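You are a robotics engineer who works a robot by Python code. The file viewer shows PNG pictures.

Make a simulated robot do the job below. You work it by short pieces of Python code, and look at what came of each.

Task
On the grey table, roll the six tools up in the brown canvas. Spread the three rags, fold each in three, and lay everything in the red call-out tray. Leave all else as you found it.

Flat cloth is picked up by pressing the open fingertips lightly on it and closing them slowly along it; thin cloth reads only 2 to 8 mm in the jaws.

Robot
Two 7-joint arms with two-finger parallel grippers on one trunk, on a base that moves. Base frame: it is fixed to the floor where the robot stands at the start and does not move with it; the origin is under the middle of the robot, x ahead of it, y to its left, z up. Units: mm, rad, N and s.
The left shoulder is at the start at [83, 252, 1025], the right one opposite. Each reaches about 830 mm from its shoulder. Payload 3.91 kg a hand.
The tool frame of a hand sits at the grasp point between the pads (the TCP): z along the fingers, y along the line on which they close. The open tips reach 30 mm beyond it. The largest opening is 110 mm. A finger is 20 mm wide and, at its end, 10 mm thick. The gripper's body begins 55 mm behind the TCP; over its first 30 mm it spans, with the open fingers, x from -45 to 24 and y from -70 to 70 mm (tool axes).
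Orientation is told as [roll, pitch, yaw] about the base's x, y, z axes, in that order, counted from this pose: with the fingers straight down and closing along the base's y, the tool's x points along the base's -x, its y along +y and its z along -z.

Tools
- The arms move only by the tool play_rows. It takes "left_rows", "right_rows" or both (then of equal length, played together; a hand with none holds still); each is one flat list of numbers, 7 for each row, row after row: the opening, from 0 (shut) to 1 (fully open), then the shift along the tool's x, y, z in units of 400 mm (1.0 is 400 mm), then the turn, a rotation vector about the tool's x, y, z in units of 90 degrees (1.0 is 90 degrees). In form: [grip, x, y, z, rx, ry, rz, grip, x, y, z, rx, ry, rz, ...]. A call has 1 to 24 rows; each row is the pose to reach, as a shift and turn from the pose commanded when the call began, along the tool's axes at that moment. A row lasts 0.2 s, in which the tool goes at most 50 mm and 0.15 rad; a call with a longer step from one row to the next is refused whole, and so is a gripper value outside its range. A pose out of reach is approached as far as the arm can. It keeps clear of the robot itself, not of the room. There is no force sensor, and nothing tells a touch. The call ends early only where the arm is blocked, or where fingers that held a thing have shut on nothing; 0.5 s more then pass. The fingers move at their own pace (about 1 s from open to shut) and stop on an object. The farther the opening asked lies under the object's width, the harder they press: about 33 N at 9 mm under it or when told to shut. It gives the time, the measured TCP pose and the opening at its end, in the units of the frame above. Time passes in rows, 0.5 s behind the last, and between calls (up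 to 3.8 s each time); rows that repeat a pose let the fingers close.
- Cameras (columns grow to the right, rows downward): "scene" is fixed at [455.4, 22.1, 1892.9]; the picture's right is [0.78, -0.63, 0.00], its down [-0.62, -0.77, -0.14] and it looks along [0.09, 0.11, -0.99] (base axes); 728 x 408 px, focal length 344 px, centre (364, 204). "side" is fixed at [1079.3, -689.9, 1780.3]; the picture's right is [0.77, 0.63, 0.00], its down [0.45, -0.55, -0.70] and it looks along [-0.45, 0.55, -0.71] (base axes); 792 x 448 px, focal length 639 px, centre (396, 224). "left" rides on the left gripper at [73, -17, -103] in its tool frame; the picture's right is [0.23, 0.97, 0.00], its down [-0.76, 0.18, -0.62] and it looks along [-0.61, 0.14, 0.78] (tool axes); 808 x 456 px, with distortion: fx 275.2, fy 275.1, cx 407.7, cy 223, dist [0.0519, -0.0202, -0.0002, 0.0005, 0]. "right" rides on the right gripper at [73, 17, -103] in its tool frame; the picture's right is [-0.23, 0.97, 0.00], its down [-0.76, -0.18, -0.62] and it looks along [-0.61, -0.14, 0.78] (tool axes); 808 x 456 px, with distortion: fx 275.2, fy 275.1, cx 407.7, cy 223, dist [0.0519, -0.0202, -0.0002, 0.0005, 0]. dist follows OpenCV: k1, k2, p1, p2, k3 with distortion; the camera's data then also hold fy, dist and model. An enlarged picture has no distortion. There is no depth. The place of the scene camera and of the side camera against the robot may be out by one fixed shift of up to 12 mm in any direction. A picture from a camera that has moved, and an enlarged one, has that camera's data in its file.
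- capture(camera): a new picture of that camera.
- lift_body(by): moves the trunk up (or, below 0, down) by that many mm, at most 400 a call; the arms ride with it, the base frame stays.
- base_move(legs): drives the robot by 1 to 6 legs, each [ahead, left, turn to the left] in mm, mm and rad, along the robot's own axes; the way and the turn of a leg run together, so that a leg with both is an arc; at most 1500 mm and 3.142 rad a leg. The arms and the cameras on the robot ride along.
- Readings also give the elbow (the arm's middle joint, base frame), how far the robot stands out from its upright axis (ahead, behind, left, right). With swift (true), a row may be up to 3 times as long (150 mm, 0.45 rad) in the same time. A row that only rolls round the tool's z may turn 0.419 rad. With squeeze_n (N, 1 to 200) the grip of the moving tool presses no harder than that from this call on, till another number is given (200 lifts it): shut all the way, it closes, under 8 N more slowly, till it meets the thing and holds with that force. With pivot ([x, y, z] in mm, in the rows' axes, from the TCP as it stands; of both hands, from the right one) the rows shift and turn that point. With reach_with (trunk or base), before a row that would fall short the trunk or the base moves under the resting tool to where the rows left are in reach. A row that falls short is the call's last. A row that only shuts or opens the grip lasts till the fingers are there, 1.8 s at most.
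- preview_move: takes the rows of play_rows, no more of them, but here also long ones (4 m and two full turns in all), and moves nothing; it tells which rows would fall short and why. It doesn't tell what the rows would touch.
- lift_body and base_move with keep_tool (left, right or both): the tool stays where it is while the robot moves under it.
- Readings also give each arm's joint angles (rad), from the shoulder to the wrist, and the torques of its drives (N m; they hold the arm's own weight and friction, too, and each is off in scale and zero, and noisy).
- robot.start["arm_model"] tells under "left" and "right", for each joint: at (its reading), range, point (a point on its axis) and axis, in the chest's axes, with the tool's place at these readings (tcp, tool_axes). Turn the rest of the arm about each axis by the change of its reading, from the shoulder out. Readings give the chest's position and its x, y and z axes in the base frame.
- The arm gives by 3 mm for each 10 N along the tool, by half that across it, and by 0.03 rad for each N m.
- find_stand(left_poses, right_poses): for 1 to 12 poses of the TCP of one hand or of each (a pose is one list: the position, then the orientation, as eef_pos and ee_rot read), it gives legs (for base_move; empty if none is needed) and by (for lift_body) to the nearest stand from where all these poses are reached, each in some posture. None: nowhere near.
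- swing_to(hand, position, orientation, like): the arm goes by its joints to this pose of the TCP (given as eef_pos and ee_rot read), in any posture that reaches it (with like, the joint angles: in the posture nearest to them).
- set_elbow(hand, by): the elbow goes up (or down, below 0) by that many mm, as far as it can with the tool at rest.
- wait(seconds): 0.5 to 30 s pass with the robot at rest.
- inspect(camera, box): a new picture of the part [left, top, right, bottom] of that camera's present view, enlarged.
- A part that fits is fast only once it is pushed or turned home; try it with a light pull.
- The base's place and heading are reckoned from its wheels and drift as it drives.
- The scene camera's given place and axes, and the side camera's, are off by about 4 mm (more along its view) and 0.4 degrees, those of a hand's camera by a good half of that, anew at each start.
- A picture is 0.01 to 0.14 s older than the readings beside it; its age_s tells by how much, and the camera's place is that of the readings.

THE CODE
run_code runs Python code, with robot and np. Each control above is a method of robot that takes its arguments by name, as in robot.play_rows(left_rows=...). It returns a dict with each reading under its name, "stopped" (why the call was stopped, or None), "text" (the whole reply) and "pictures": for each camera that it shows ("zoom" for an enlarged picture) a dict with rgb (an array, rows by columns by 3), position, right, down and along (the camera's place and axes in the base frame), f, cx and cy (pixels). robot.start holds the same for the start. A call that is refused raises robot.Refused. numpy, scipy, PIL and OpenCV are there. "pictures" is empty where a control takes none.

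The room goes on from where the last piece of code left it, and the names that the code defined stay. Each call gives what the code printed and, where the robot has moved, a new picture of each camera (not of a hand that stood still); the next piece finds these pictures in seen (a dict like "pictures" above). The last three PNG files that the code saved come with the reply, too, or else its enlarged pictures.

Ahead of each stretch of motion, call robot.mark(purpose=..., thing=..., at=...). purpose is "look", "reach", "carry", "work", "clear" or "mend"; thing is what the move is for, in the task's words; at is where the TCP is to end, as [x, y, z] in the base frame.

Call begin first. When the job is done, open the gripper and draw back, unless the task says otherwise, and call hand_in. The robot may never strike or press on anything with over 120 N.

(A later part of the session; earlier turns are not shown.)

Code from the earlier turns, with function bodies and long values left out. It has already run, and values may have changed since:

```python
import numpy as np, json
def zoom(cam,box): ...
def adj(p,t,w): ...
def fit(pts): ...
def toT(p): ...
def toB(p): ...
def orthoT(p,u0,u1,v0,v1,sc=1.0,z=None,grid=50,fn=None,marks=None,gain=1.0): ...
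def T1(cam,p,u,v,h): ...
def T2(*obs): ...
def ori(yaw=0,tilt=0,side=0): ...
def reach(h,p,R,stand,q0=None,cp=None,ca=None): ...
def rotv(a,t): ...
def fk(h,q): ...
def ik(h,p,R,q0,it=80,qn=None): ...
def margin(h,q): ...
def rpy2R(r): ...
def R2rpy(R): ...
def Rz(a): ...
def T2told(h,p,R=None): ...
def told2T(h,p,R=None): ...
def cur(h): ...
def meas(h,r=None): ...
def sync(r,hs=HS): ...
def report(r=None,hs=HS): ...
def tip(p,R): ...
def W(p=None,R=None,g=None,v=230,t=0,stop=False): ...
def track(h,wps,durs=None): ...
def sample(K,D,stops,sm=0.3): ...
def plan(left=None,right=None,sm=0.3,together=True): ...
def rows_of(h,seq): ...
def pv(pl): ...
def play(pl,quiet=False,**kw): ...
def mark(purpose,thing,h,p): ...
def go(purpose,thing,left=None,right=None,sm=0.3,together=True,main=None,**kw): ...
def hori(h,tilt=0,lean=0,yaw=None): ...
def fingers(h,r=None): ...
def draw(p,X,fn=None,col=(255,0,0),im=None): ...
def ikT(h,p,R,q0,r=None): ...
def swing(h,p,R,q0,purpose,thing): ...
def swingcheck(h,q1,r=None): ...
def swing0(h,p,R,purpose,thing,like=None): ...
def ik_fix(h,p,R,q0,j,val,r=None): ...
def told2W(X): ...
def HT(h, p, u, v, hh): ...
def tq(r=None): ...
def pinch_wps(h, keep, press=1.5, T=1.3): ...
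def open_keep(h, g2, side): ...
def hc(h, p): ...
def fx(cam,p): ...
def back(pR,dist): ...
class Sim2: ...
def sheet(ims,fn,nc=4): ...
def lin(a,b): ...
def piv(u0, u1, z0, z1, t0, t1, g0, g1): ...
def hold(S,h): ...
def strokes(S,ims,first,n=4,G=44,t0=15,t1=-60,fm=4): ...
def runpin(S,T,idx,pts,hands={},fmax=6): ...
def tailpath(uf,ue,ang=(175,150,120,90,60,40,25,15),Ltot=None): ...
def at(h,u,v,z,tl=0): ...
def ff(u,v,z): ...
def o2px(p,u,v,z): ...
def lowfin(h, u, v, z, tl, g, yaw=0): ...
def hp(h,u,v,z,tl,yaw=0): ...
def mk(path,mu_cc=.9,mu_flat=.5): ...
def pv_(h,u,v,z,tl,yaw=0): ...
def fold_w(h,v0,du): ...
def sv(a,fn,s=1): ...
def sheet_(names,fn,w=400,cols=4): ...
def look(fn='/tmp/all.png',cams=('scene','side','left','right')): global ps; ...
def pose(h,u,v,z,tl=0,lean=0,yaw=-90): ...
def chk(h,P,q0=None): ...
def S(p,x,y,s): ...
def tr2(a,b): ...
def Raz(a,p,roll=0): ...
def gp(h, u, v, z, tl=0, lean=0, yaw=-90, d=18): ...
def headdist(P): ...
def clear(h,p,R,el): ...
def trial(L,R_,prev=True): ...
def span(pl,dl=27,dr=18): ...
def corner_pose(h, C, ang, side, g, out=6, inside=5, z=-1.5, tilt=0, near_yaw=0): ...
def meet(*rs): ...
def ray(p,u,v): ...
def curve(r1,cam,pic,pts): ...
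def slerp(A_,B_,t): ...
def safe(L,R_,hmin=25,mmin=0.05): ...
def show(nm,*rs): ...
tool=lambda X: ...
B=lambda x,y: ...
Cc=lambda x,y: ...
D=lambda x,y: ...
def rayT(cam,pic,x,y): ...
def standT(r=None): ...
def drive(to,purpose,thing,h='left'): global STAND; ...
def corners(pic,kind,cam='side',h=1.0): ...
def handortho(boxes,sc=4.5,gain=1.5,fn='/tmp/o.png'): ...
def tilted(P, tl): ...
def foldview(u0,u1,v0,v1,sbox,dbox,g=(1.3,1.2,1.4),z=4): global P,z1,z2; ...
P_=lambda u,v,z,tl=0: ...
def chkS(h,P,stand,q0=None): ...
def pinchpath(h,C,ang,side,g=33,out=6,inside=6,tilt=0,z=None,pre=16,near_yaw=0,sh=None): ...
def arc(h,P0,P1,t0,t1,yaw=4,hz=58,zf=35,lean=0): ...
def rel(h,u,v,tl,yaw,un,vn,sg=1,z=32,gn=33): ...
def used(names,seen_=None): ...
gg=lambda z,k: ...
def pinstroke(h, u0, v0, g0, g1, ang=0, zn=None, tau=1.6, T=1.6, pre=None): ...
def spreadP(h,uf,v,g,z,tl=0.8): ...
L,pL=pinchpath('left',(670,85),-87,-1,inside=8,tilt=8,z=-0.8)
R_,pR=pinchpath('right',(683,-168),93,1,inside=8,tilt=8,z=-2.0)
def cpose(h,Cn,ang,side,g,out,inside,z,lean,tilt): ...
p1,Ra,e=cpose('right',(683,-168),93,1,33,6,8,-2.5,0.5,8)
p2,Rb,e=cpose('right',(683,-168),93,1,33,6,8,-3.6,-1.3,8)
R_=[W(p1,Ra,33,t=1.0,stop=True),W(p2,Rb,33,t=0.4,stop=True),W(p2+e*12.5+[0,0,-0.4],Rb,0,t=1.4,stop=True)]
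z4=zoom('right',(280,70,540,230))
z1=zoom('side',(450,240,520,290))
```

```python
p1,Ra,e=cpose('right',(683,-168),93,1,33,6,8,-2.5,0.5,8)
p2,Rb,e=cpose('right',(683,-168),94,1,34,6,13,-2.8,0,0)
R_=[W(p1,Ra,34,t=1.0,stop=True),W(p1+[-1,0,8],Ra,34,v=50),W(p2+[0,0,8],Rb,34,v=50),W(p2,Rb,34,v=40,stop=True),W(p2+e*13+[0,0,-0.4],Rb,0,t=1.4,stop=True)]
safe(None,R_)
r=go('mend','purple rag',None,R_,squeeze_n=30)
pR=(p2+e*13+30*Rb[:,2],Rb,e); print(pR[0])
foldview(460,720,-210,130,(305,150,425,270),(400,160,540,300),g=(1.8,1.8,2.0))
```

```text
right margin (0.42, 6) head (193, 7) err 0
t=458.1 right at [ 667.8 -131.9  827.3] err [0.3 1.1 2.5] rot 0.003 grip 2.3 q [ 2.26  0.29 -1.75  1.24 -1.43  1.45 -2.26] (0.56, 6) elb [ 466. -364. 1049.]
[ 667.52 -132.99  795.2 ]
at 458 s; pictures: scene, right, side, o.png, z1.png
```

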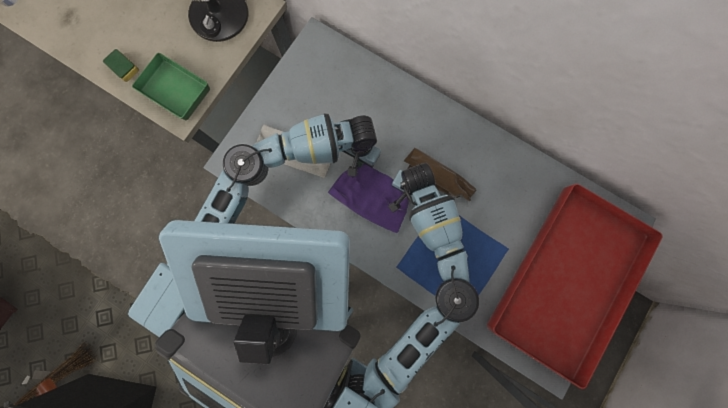

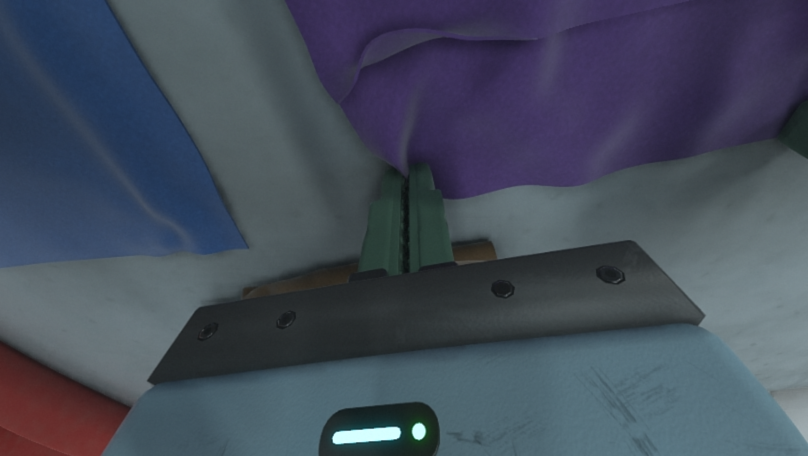

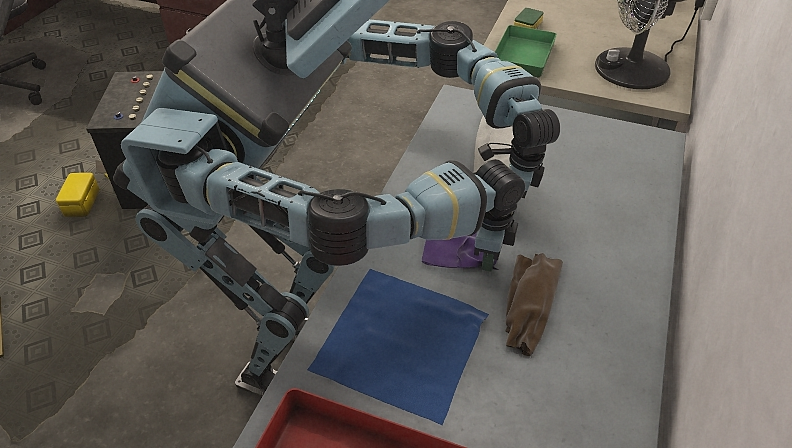

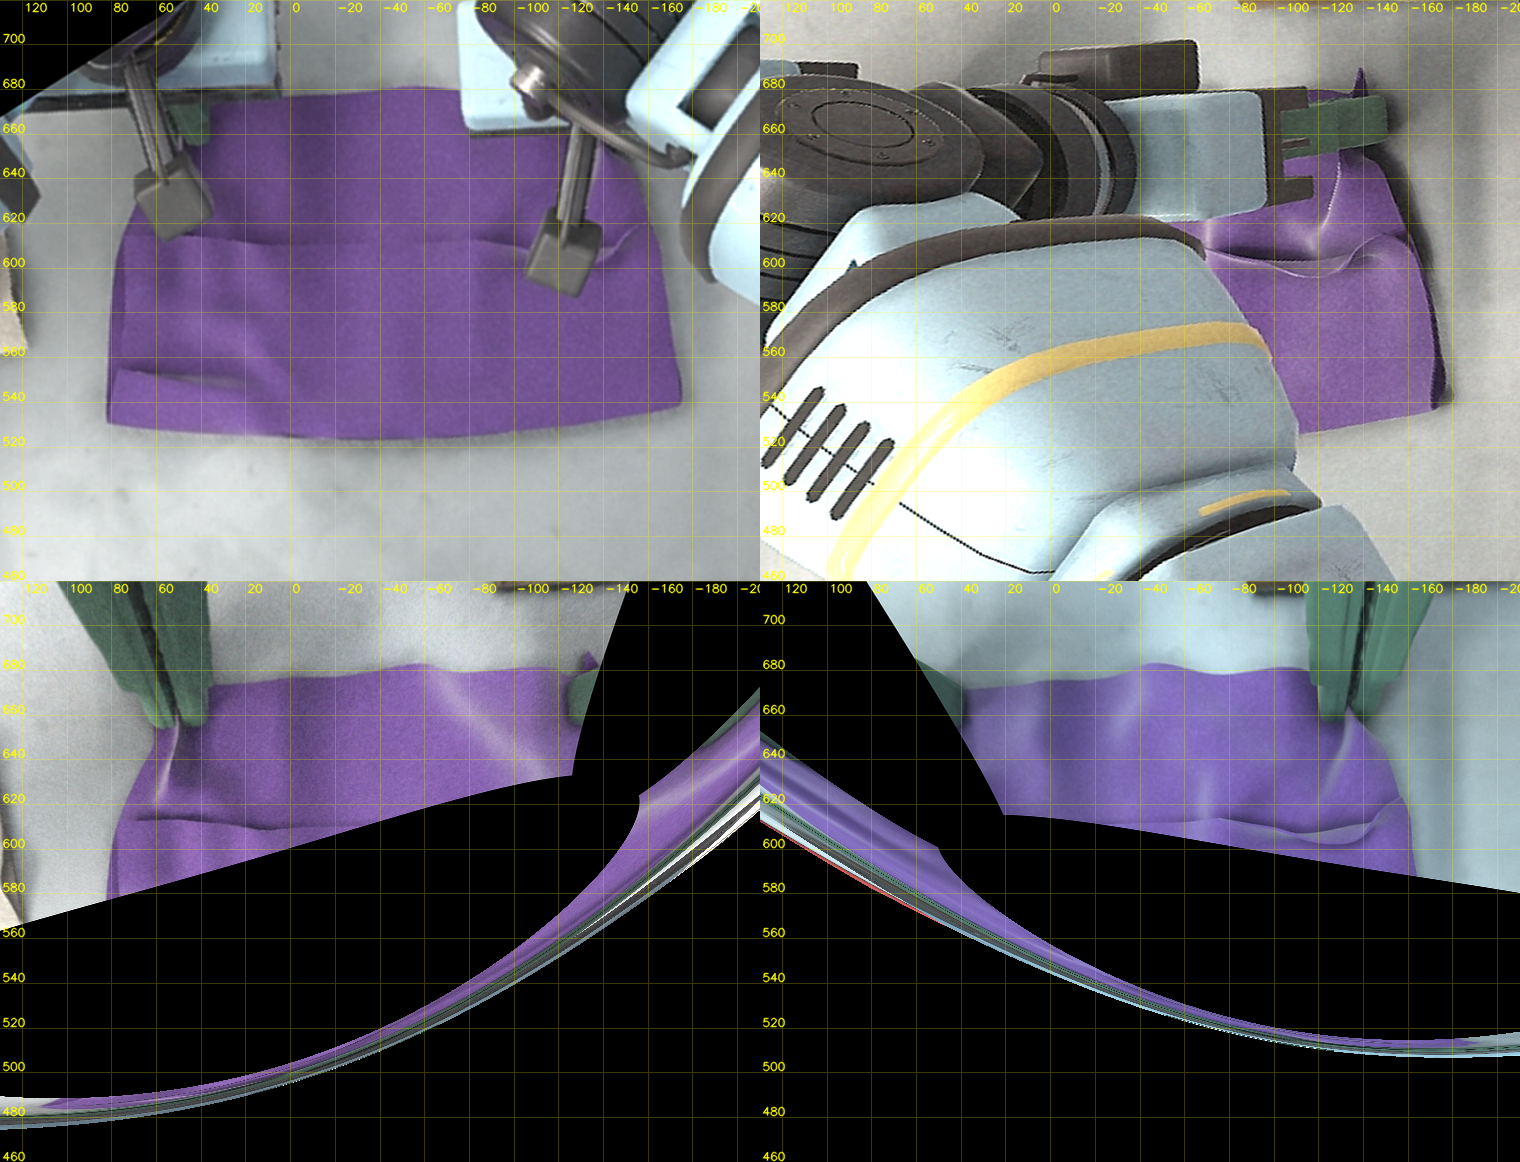

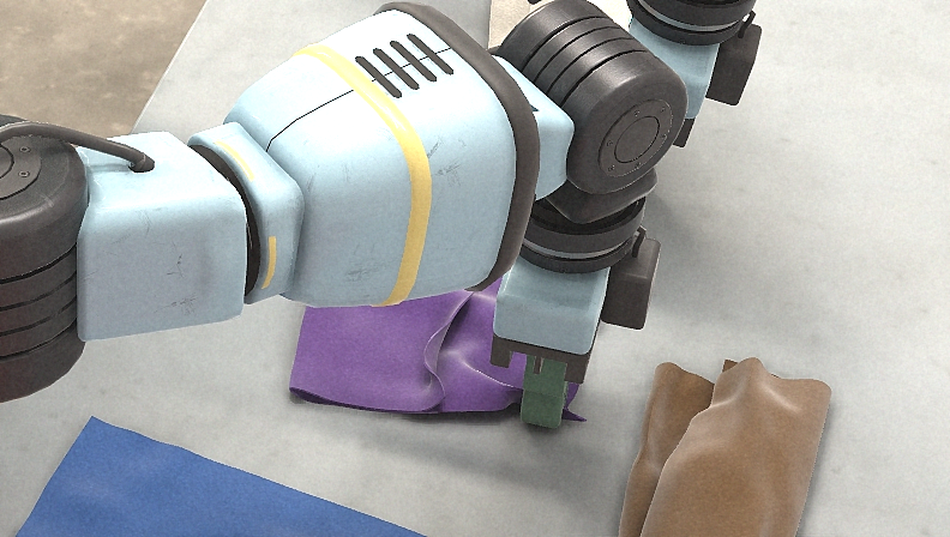

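```python
L=arc('left',(664,50),(586,49),8,-53,yaw=2,hz=50,zf=34); R_=arc('right',(667.5,-133),(591,-138),0,-54,yaw=2,hz=50,zf=34)
pl=safe(L,R_); print(span(pl,27,27))
r=go('work','purple rag',L,R_)
foldview(460,720,-210,130,(305,150,425,270),(400,160,540,300),g=(1.8,1.8,2.0))
```

```text
left margin (0.27, 4) head (207, 4) err 0
right margin (0.25, 4) head (142, 5) err 0
[183. 183. 183. 184. 184. 185. 186. 186. 186. 187. 187.]
t=460.9 left at [561.7  48.8 851. ] err [-0.3 -0.2  0.9] rot 0.005 grip 2.3 q [ 2.35  0.46 -1.98  2.24  0.59 -1.49  2.  ] (0.27, 4) elb [ 430.  337. 1075.]
t=460.9 right at [ 566.7 -137.   850.3] err [-0.   1.   0.7] rot 0.005 grip 2.3 q [ 2.37  0.46 -2.    2.26 -2.56  1.52 -1.17] (0.25, 4) elb [ 446. -422. 1075.]
at 461 s; pictures: scene, right, left, side, o.png, z1.png
```

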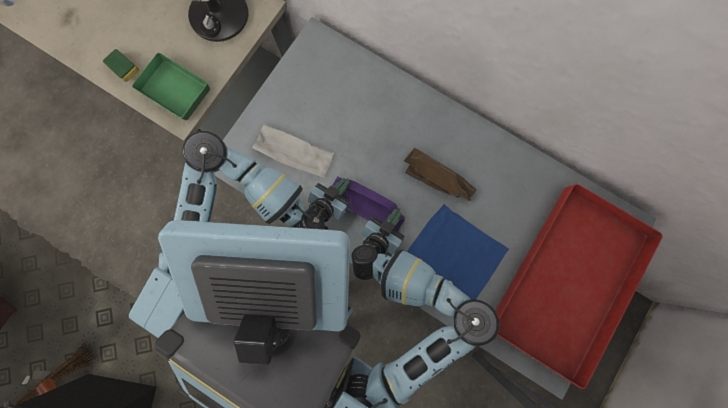

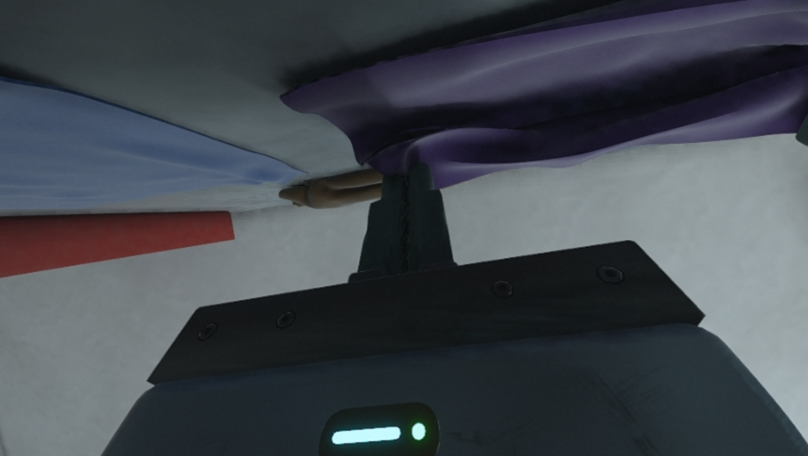

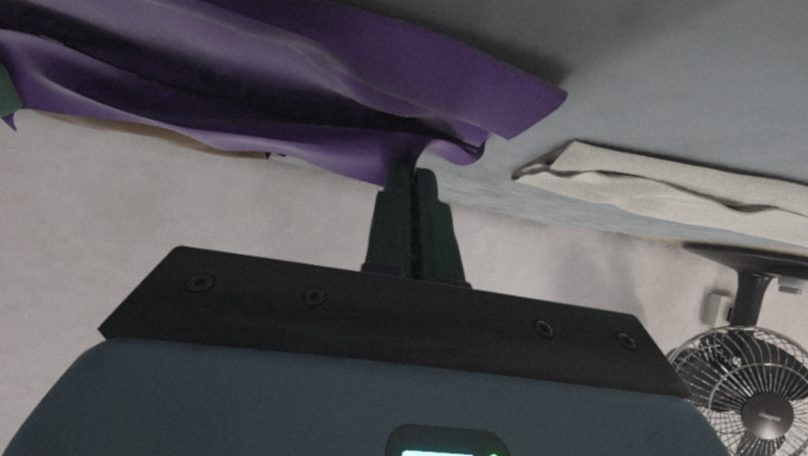

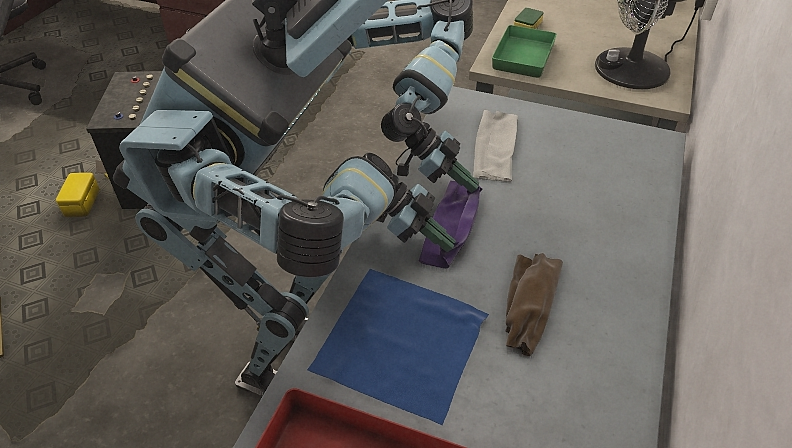

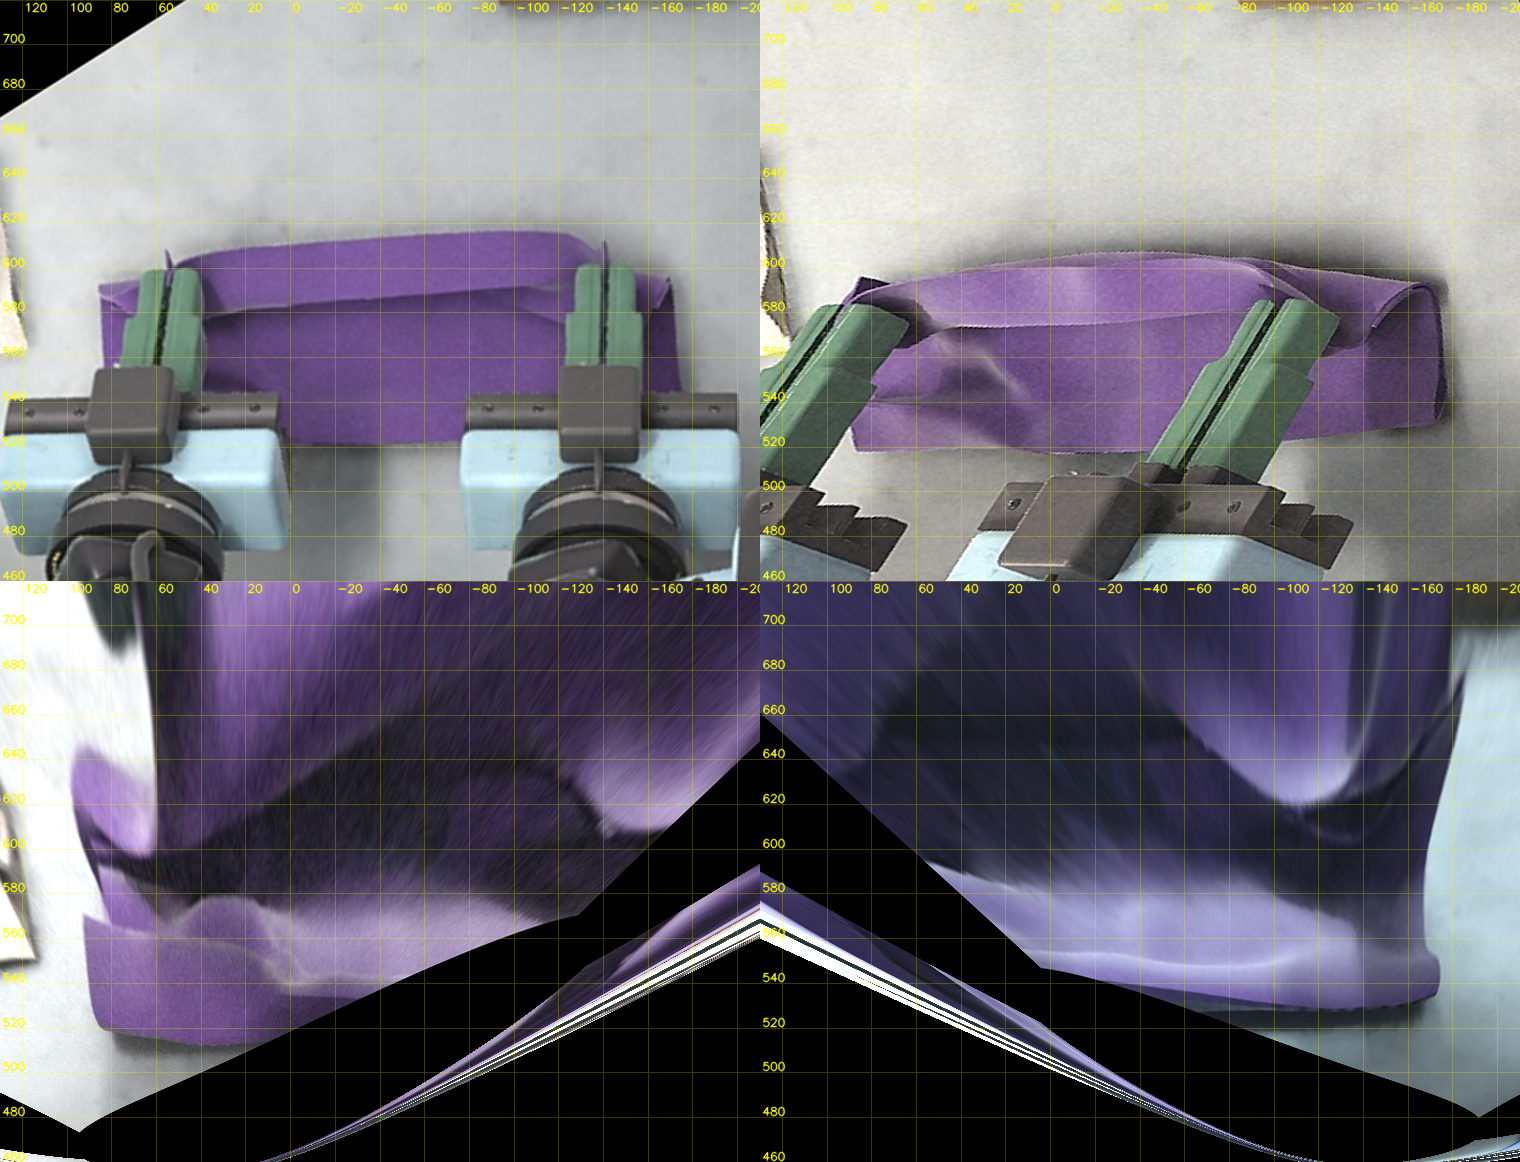

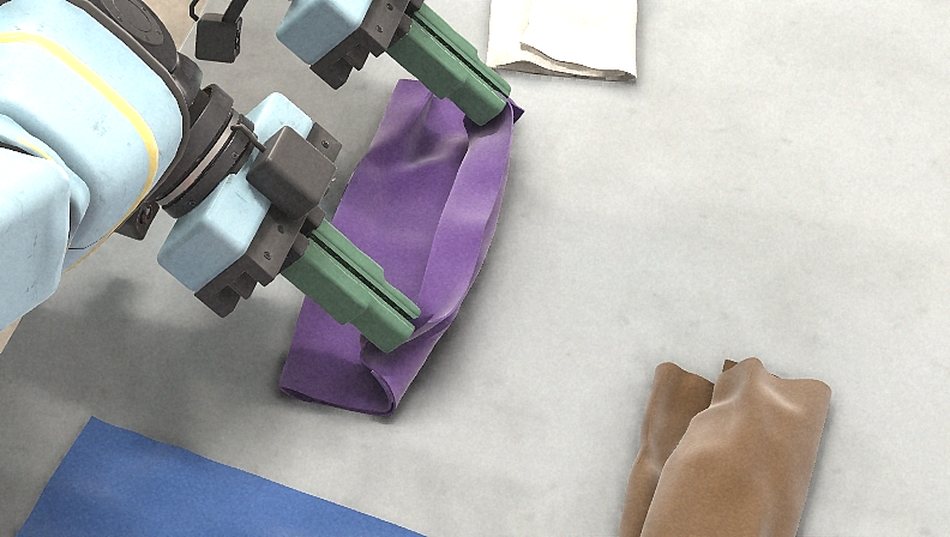

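```python
def letgo2(h,u,v,z,tl,un,vn):
    P=lambda u_,v_,z_,t_,y_=2: pose(h,u_,v_,z_,t_,0,y_)
    return [W(*P(u,v,z,tl),g=0,v=25,stop=True),W(*P(u,v,z,tl),g=0,t=0.2),W(*P(u-2,v,z+1,tl),g=24,t=0.6),W(*P(u-16,v,z+22,tl*0.8),g=24,v=70),W(*P(un-22,vn,70,-12,-35),g=18,v=130),W(*P(un,vn,62,0,-90),g=12,v=130)]
L=letgo2('left',584,50,25,-46,606,52); R_=letgo2('right',594,-140,25,-46,612,-142)
pl=safe(L,R_); print(len(pl['left']))
r=go('clear','purple rag',L,R_)
foldview(460,720,-210,130,(305,150,425,270),(400,160,540,300),g=(1.8,1.8,2.0))
```

```text
left margin (0.27, 4) head (185, 4) err 0
right margin (0.25, 4) head (127, 5) err 0
24
t=467.2 left at [606.2  51.9 890.2] err [ 0.2 -0.1  0.2] rot 0.006 grip 12.2 q [ 2.39  0.38 -1.73  1.51  1.78 -1.51 -0.48] (0.5, 6) elb [ 437.  310. 1092.]
t=467.2 right at [ 612.  -141.2  890.2] err [-0.   0.8  0.2] rot 0.002 grip 12.2 q [ 2.38  0.41 -1.7   1.53 -1.37  1.53 -0.45] (0.48, 6) elb [ 451. -405. 1086.]
at 467 s; pictures: scene, right, left, side, o.png, z1.png
```

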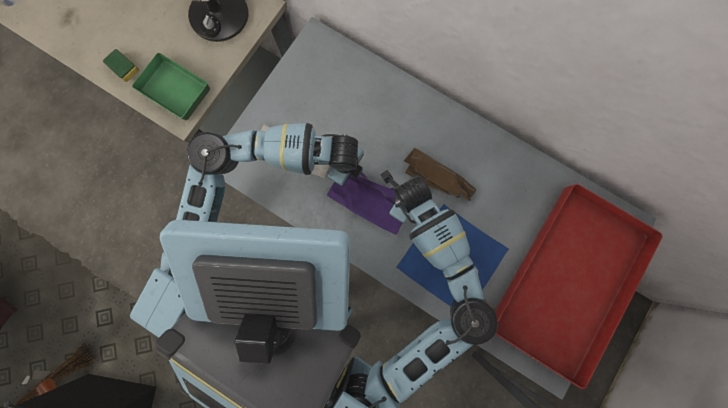

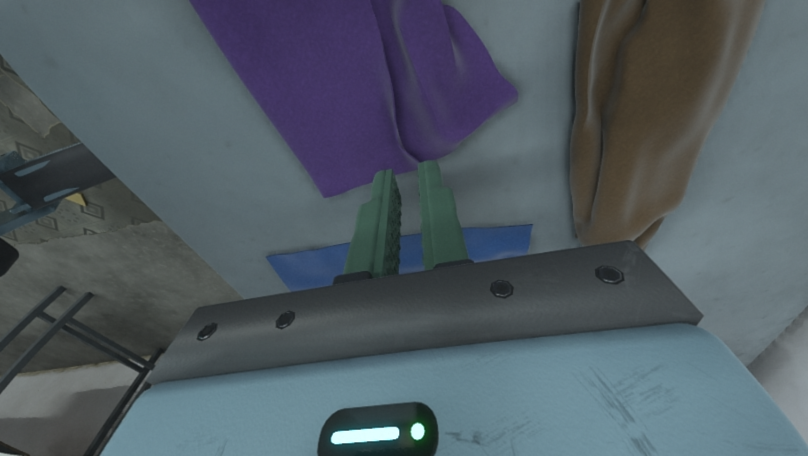

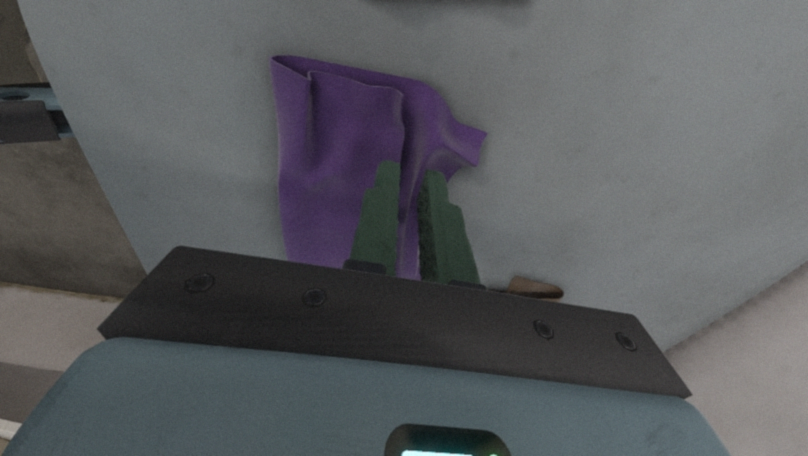

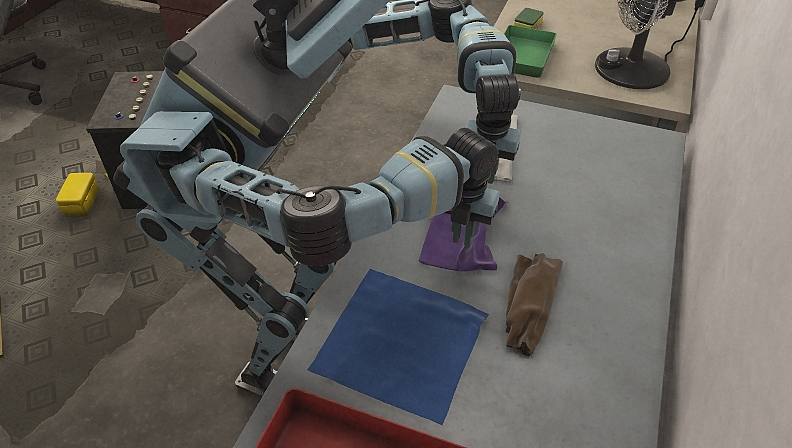

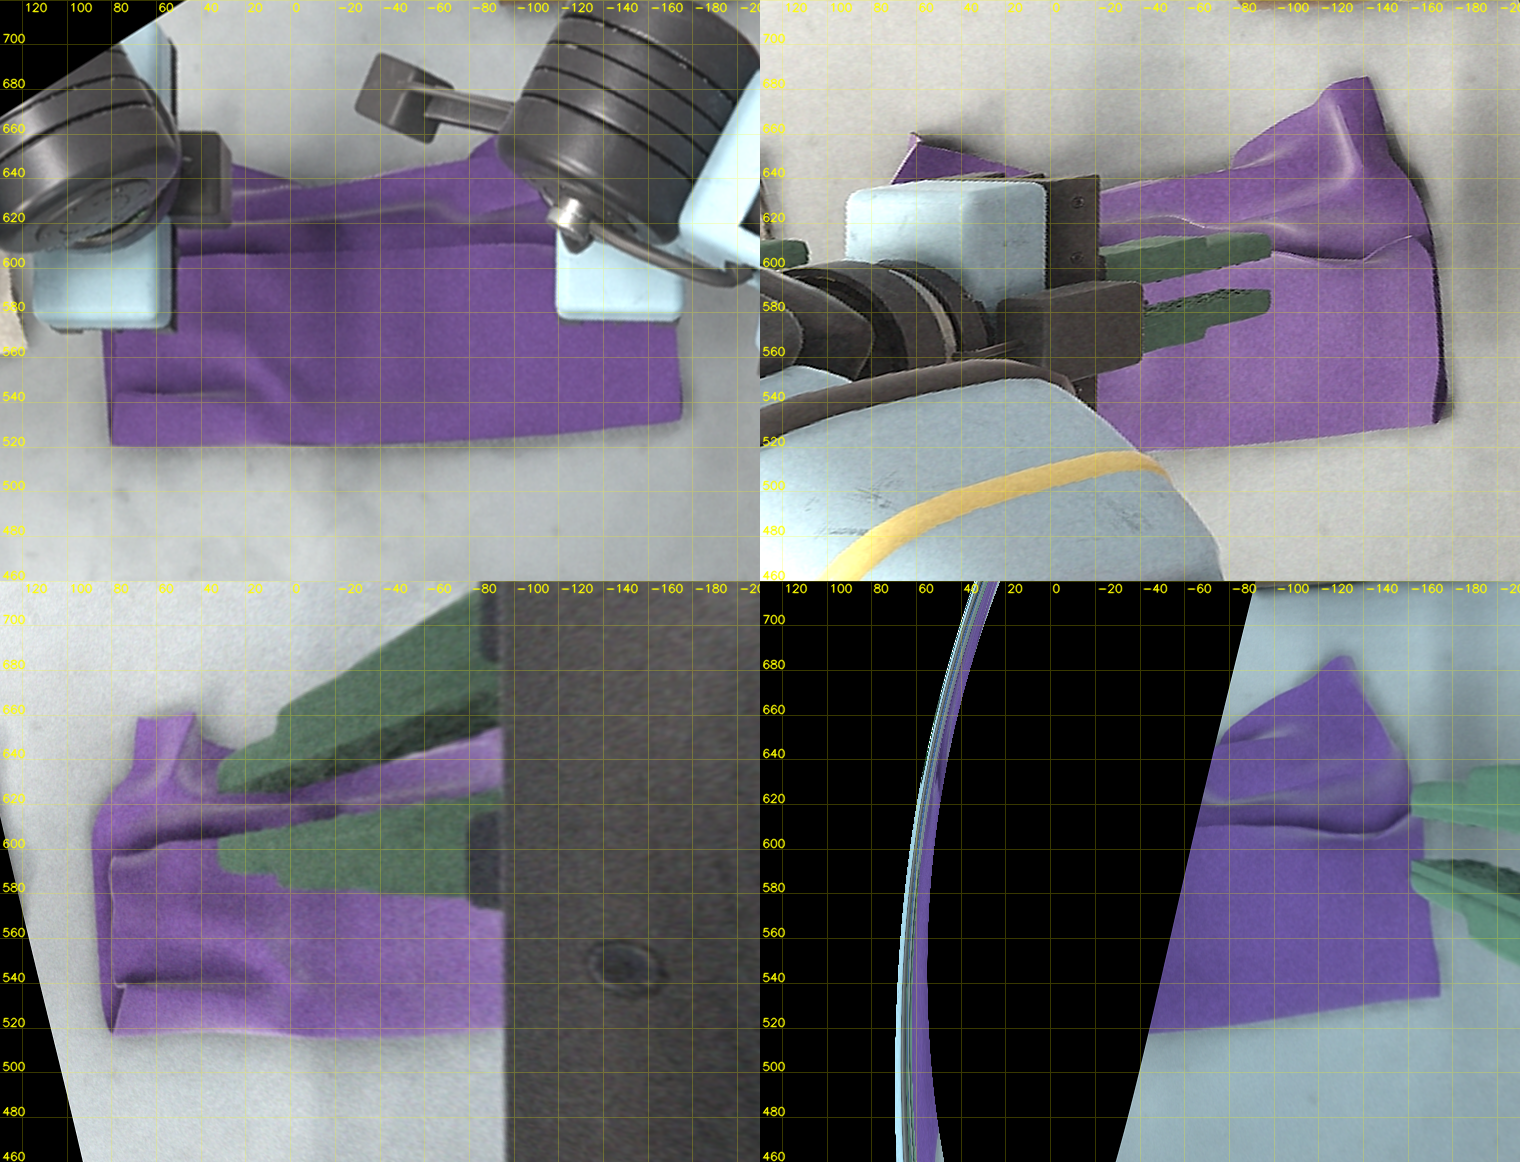

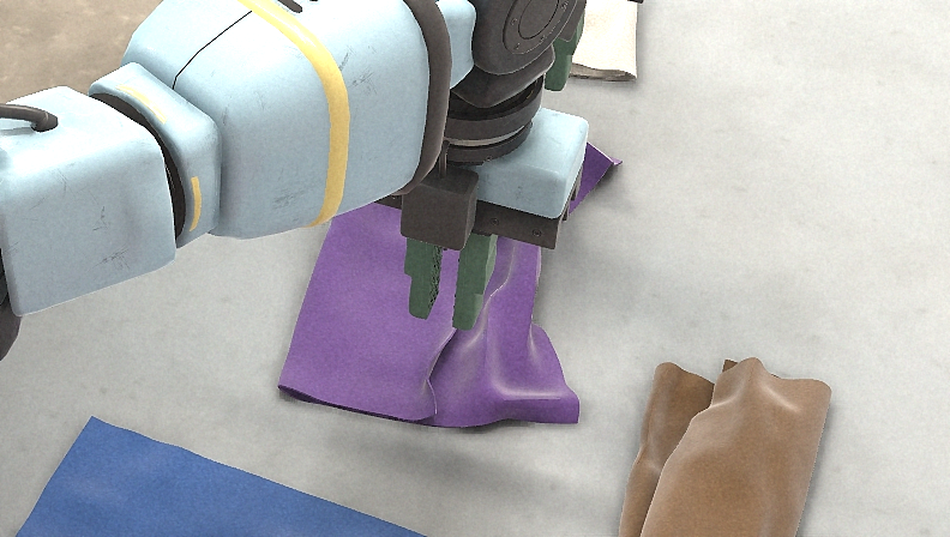

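```python
L=[W(*pose('left',646,55,50,0,0,0),g=38,v=120)]
R_=[W(*pose('right',670,-130,50,0,0,0),g=38,v=120)]
safe(L,R_); r=go('mend','purple rag',L,R_)
handortho({'left':(650,50),'right':(660,-120)},gain=2.2)
z1=zoom('side',(450,185,530,285)); sv(gg(z1,1.8),'/tmp/z1.png',1.6)
z3=zoom('left',(300,70,500,190)); z4=zoom('right',(310,70,510,190)); sv(np.vstack([gg(z3,2.4),gg(z4,2.4)]),'/tmp/z3.png',1.2)
```

```text
left margin (0.46, 6) head (212, 7) err 0
right margin (0.46, 6) head (182, 5) err 0
t=470.1 left at [646.   54.2 877.5] err [-0.  -0.8 -0.5] rot 0.003 grip 38.2 q [ 2.41  0.3  -1.84  1.31  1.85 -1.44  0.94] (0.55, 1) elb [ 444.  285. 1098.]
t=470.1 right at [ 670.6 -129.4  878.7] err [0.6 0.6 0.7] rot 0.000 grip 38.2 q [ 2.3   0.28 -1.65  1.21 -1.44  1.58 -2.2 ] (0.43, 6) elb [ 465. -360. 1063.]
at 470 s; pictures: scene, right, left, side, o.png, z1.png, z3.png
```

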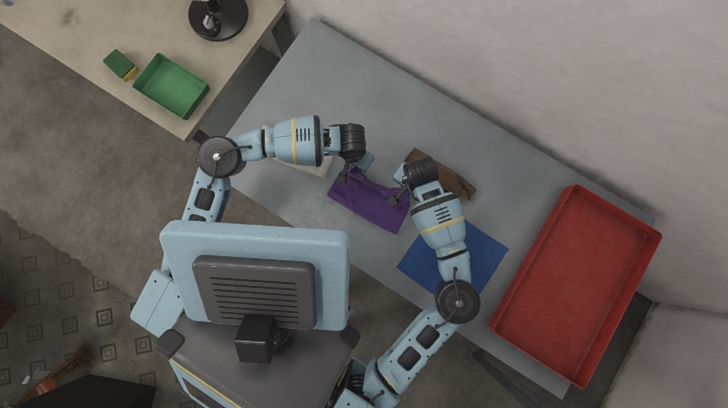

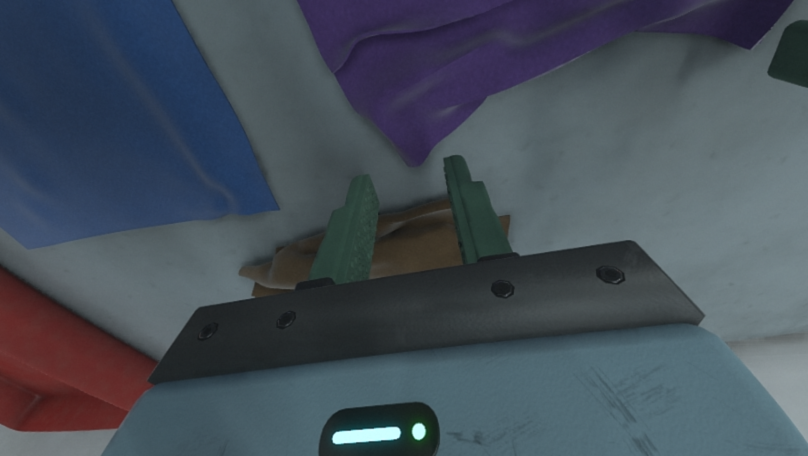

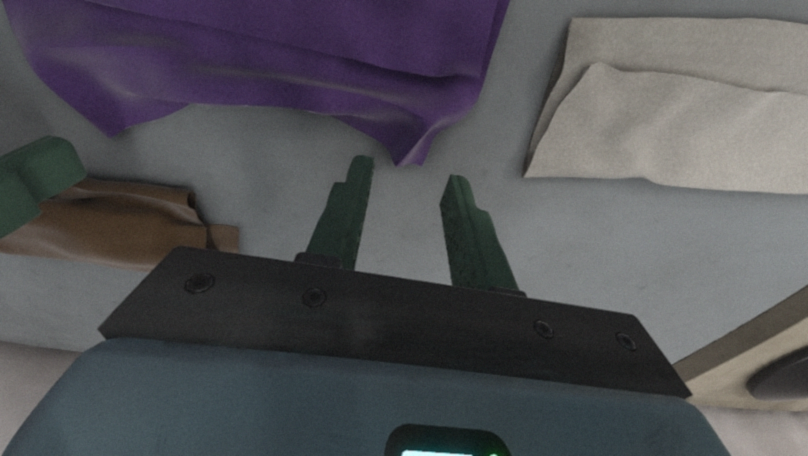

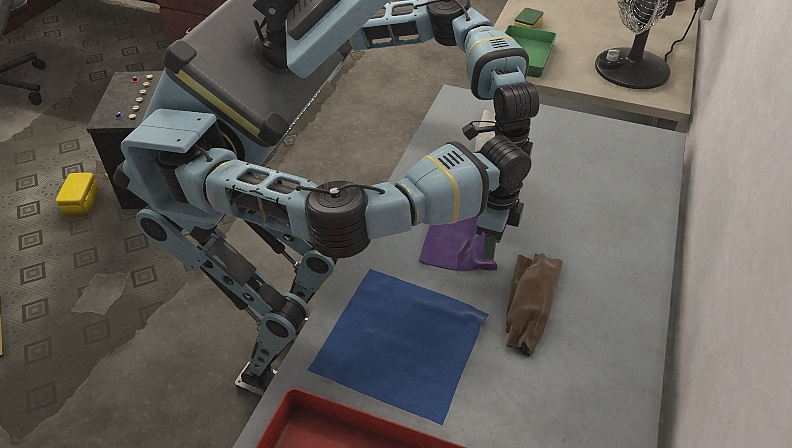

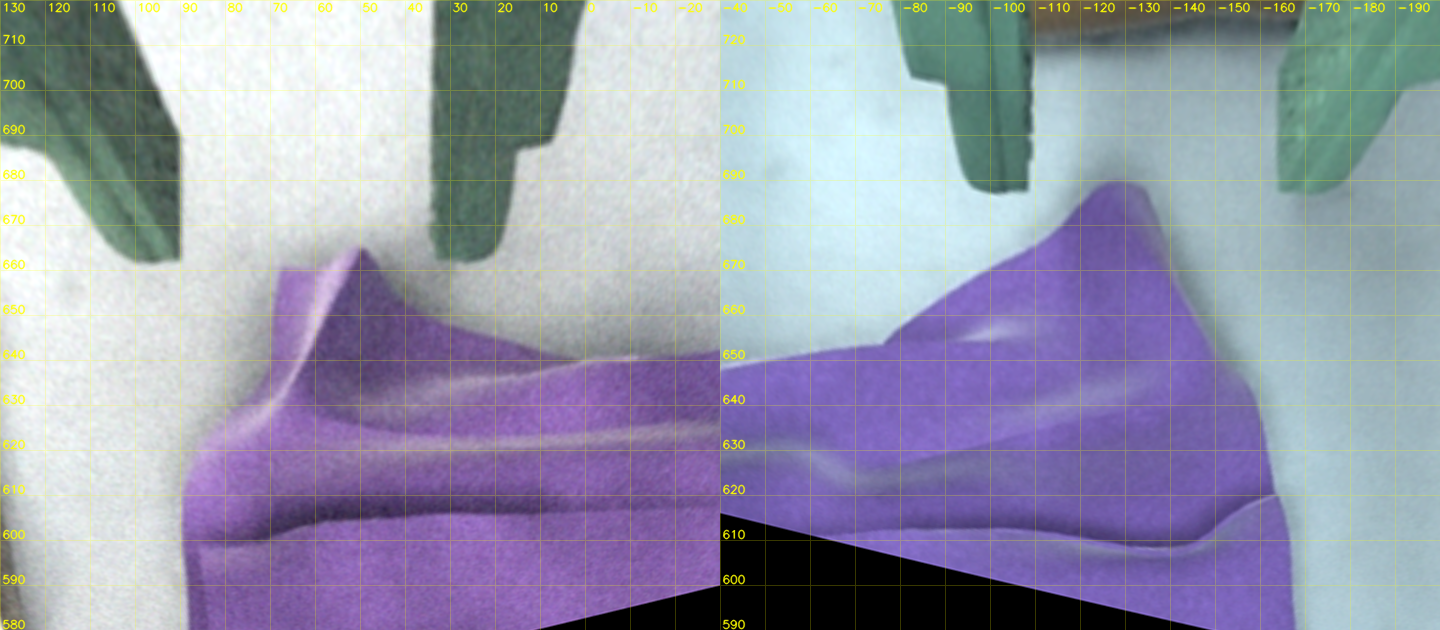

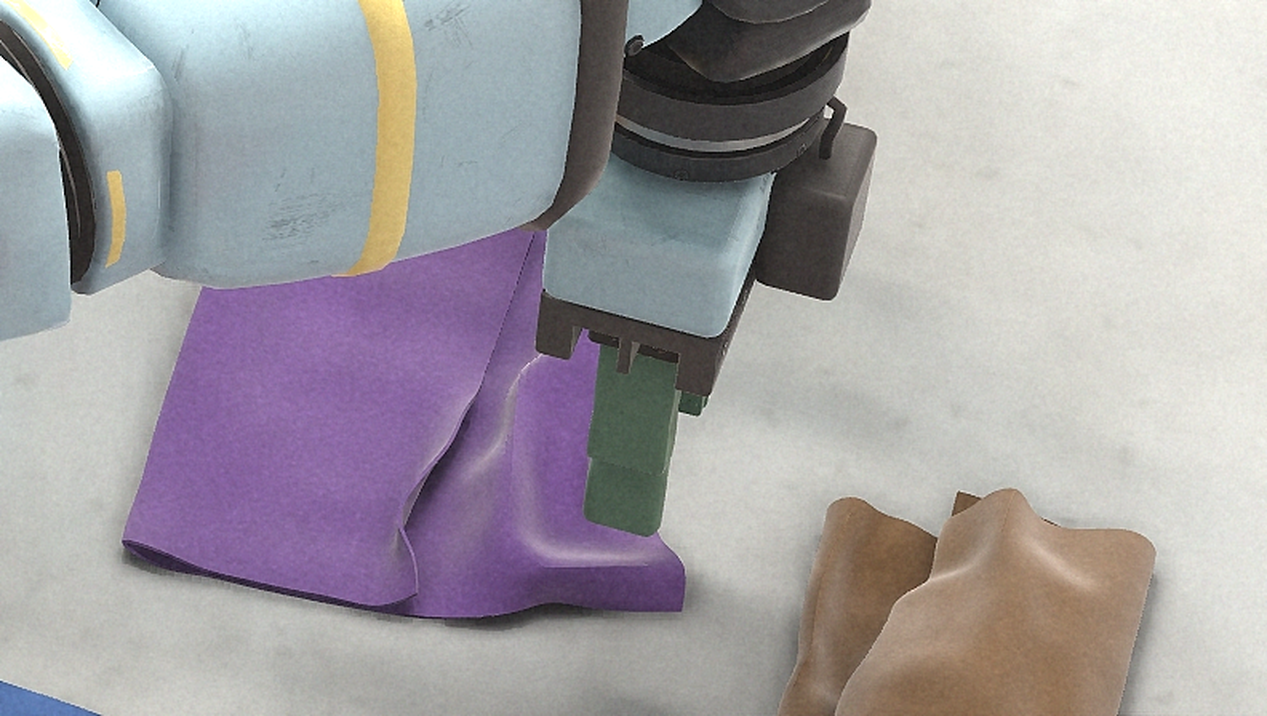

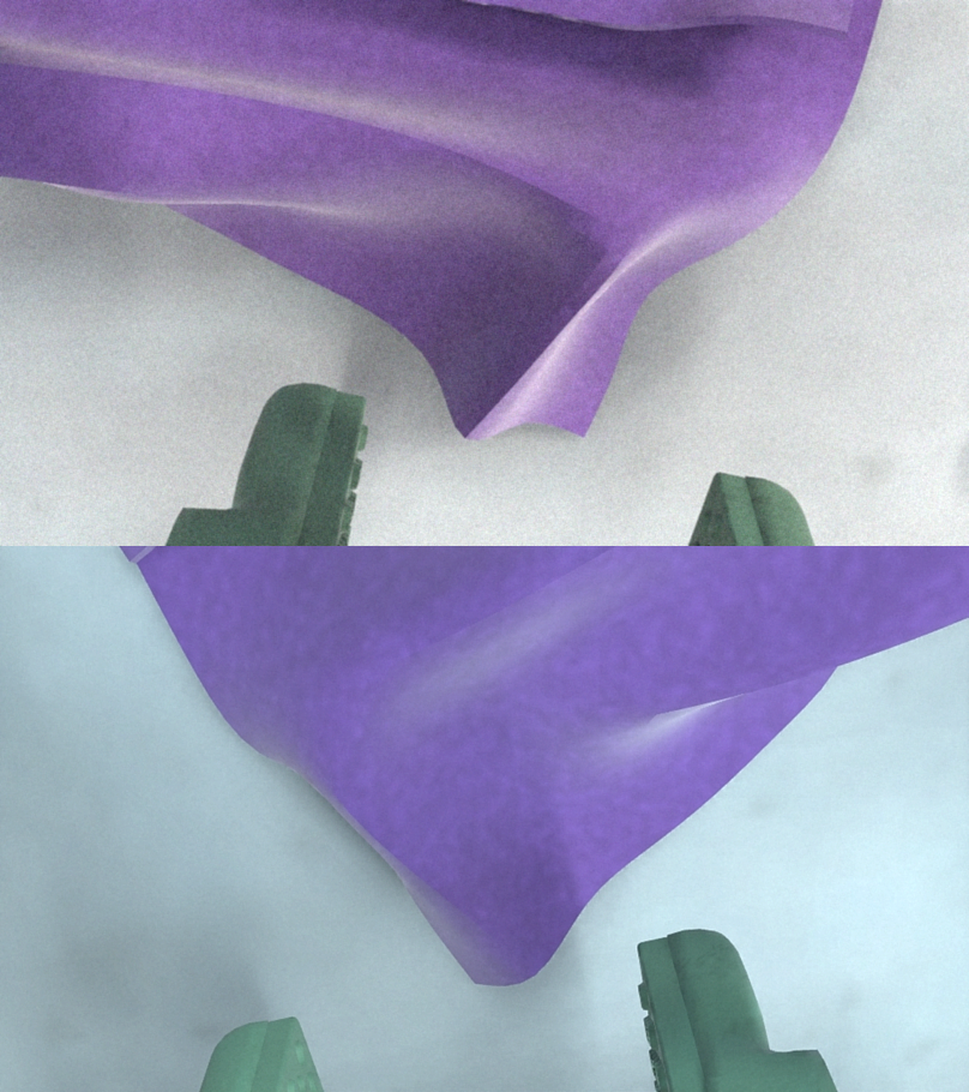

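```python
L=[W(*pose('left',652,53,22,8,0,-4),g=36,v=90),W(*pose('left',652,53,1,9,0,-4),g=36,v=50,stop=True),W(*pose('left',652,53,0.8,9,0,-4),g=0,t=1.2,stop=True)]
R_=[W(*pose('right',676,-128,22,8,0,8),g=36,v=90),W(*pose('right',676,-128,-0.5,9,0,8),g=36,v=50,stop=True),W(*pose('right',676,-128,-0.7,9,0,8),g=0,t=1.2,stop=True)]
pl=safe(L,R_)
r=go('mend','purple rag',L,R_,squeeze_n=30)
foldview(460,720,-210,130,(305,150,425,270),(400,160,540,300),g=(1.8,1.8,2.0))
```

```text
left margin (0.42, 6) head (213, 7) err 0
right margin (0.4, 6) head (187, 7) err 0
t=484.1 left at [656.6  52.5 828.6] err [-0.1 -0.5  0.2] rot 0.007 grip 2.5 q [ 2.29  0.21 -1.86  1.07  1.92 -1.51  0.73] (0.5, 6) elb [ 455.  254. 1060.]
t=484.1 right at [ 681.2 -127.3  827.8] err [0.5 0.7 0.9] rot 0.005 grip 2.3 q [ 2.19  0.17 -1.65  0.94 -1.4   1.63 -2.49] (0.38, 6) elb [ 472. -325. 1028.]
at 484 s; pictures: scene, right, left, side, o.png, z1.png
```

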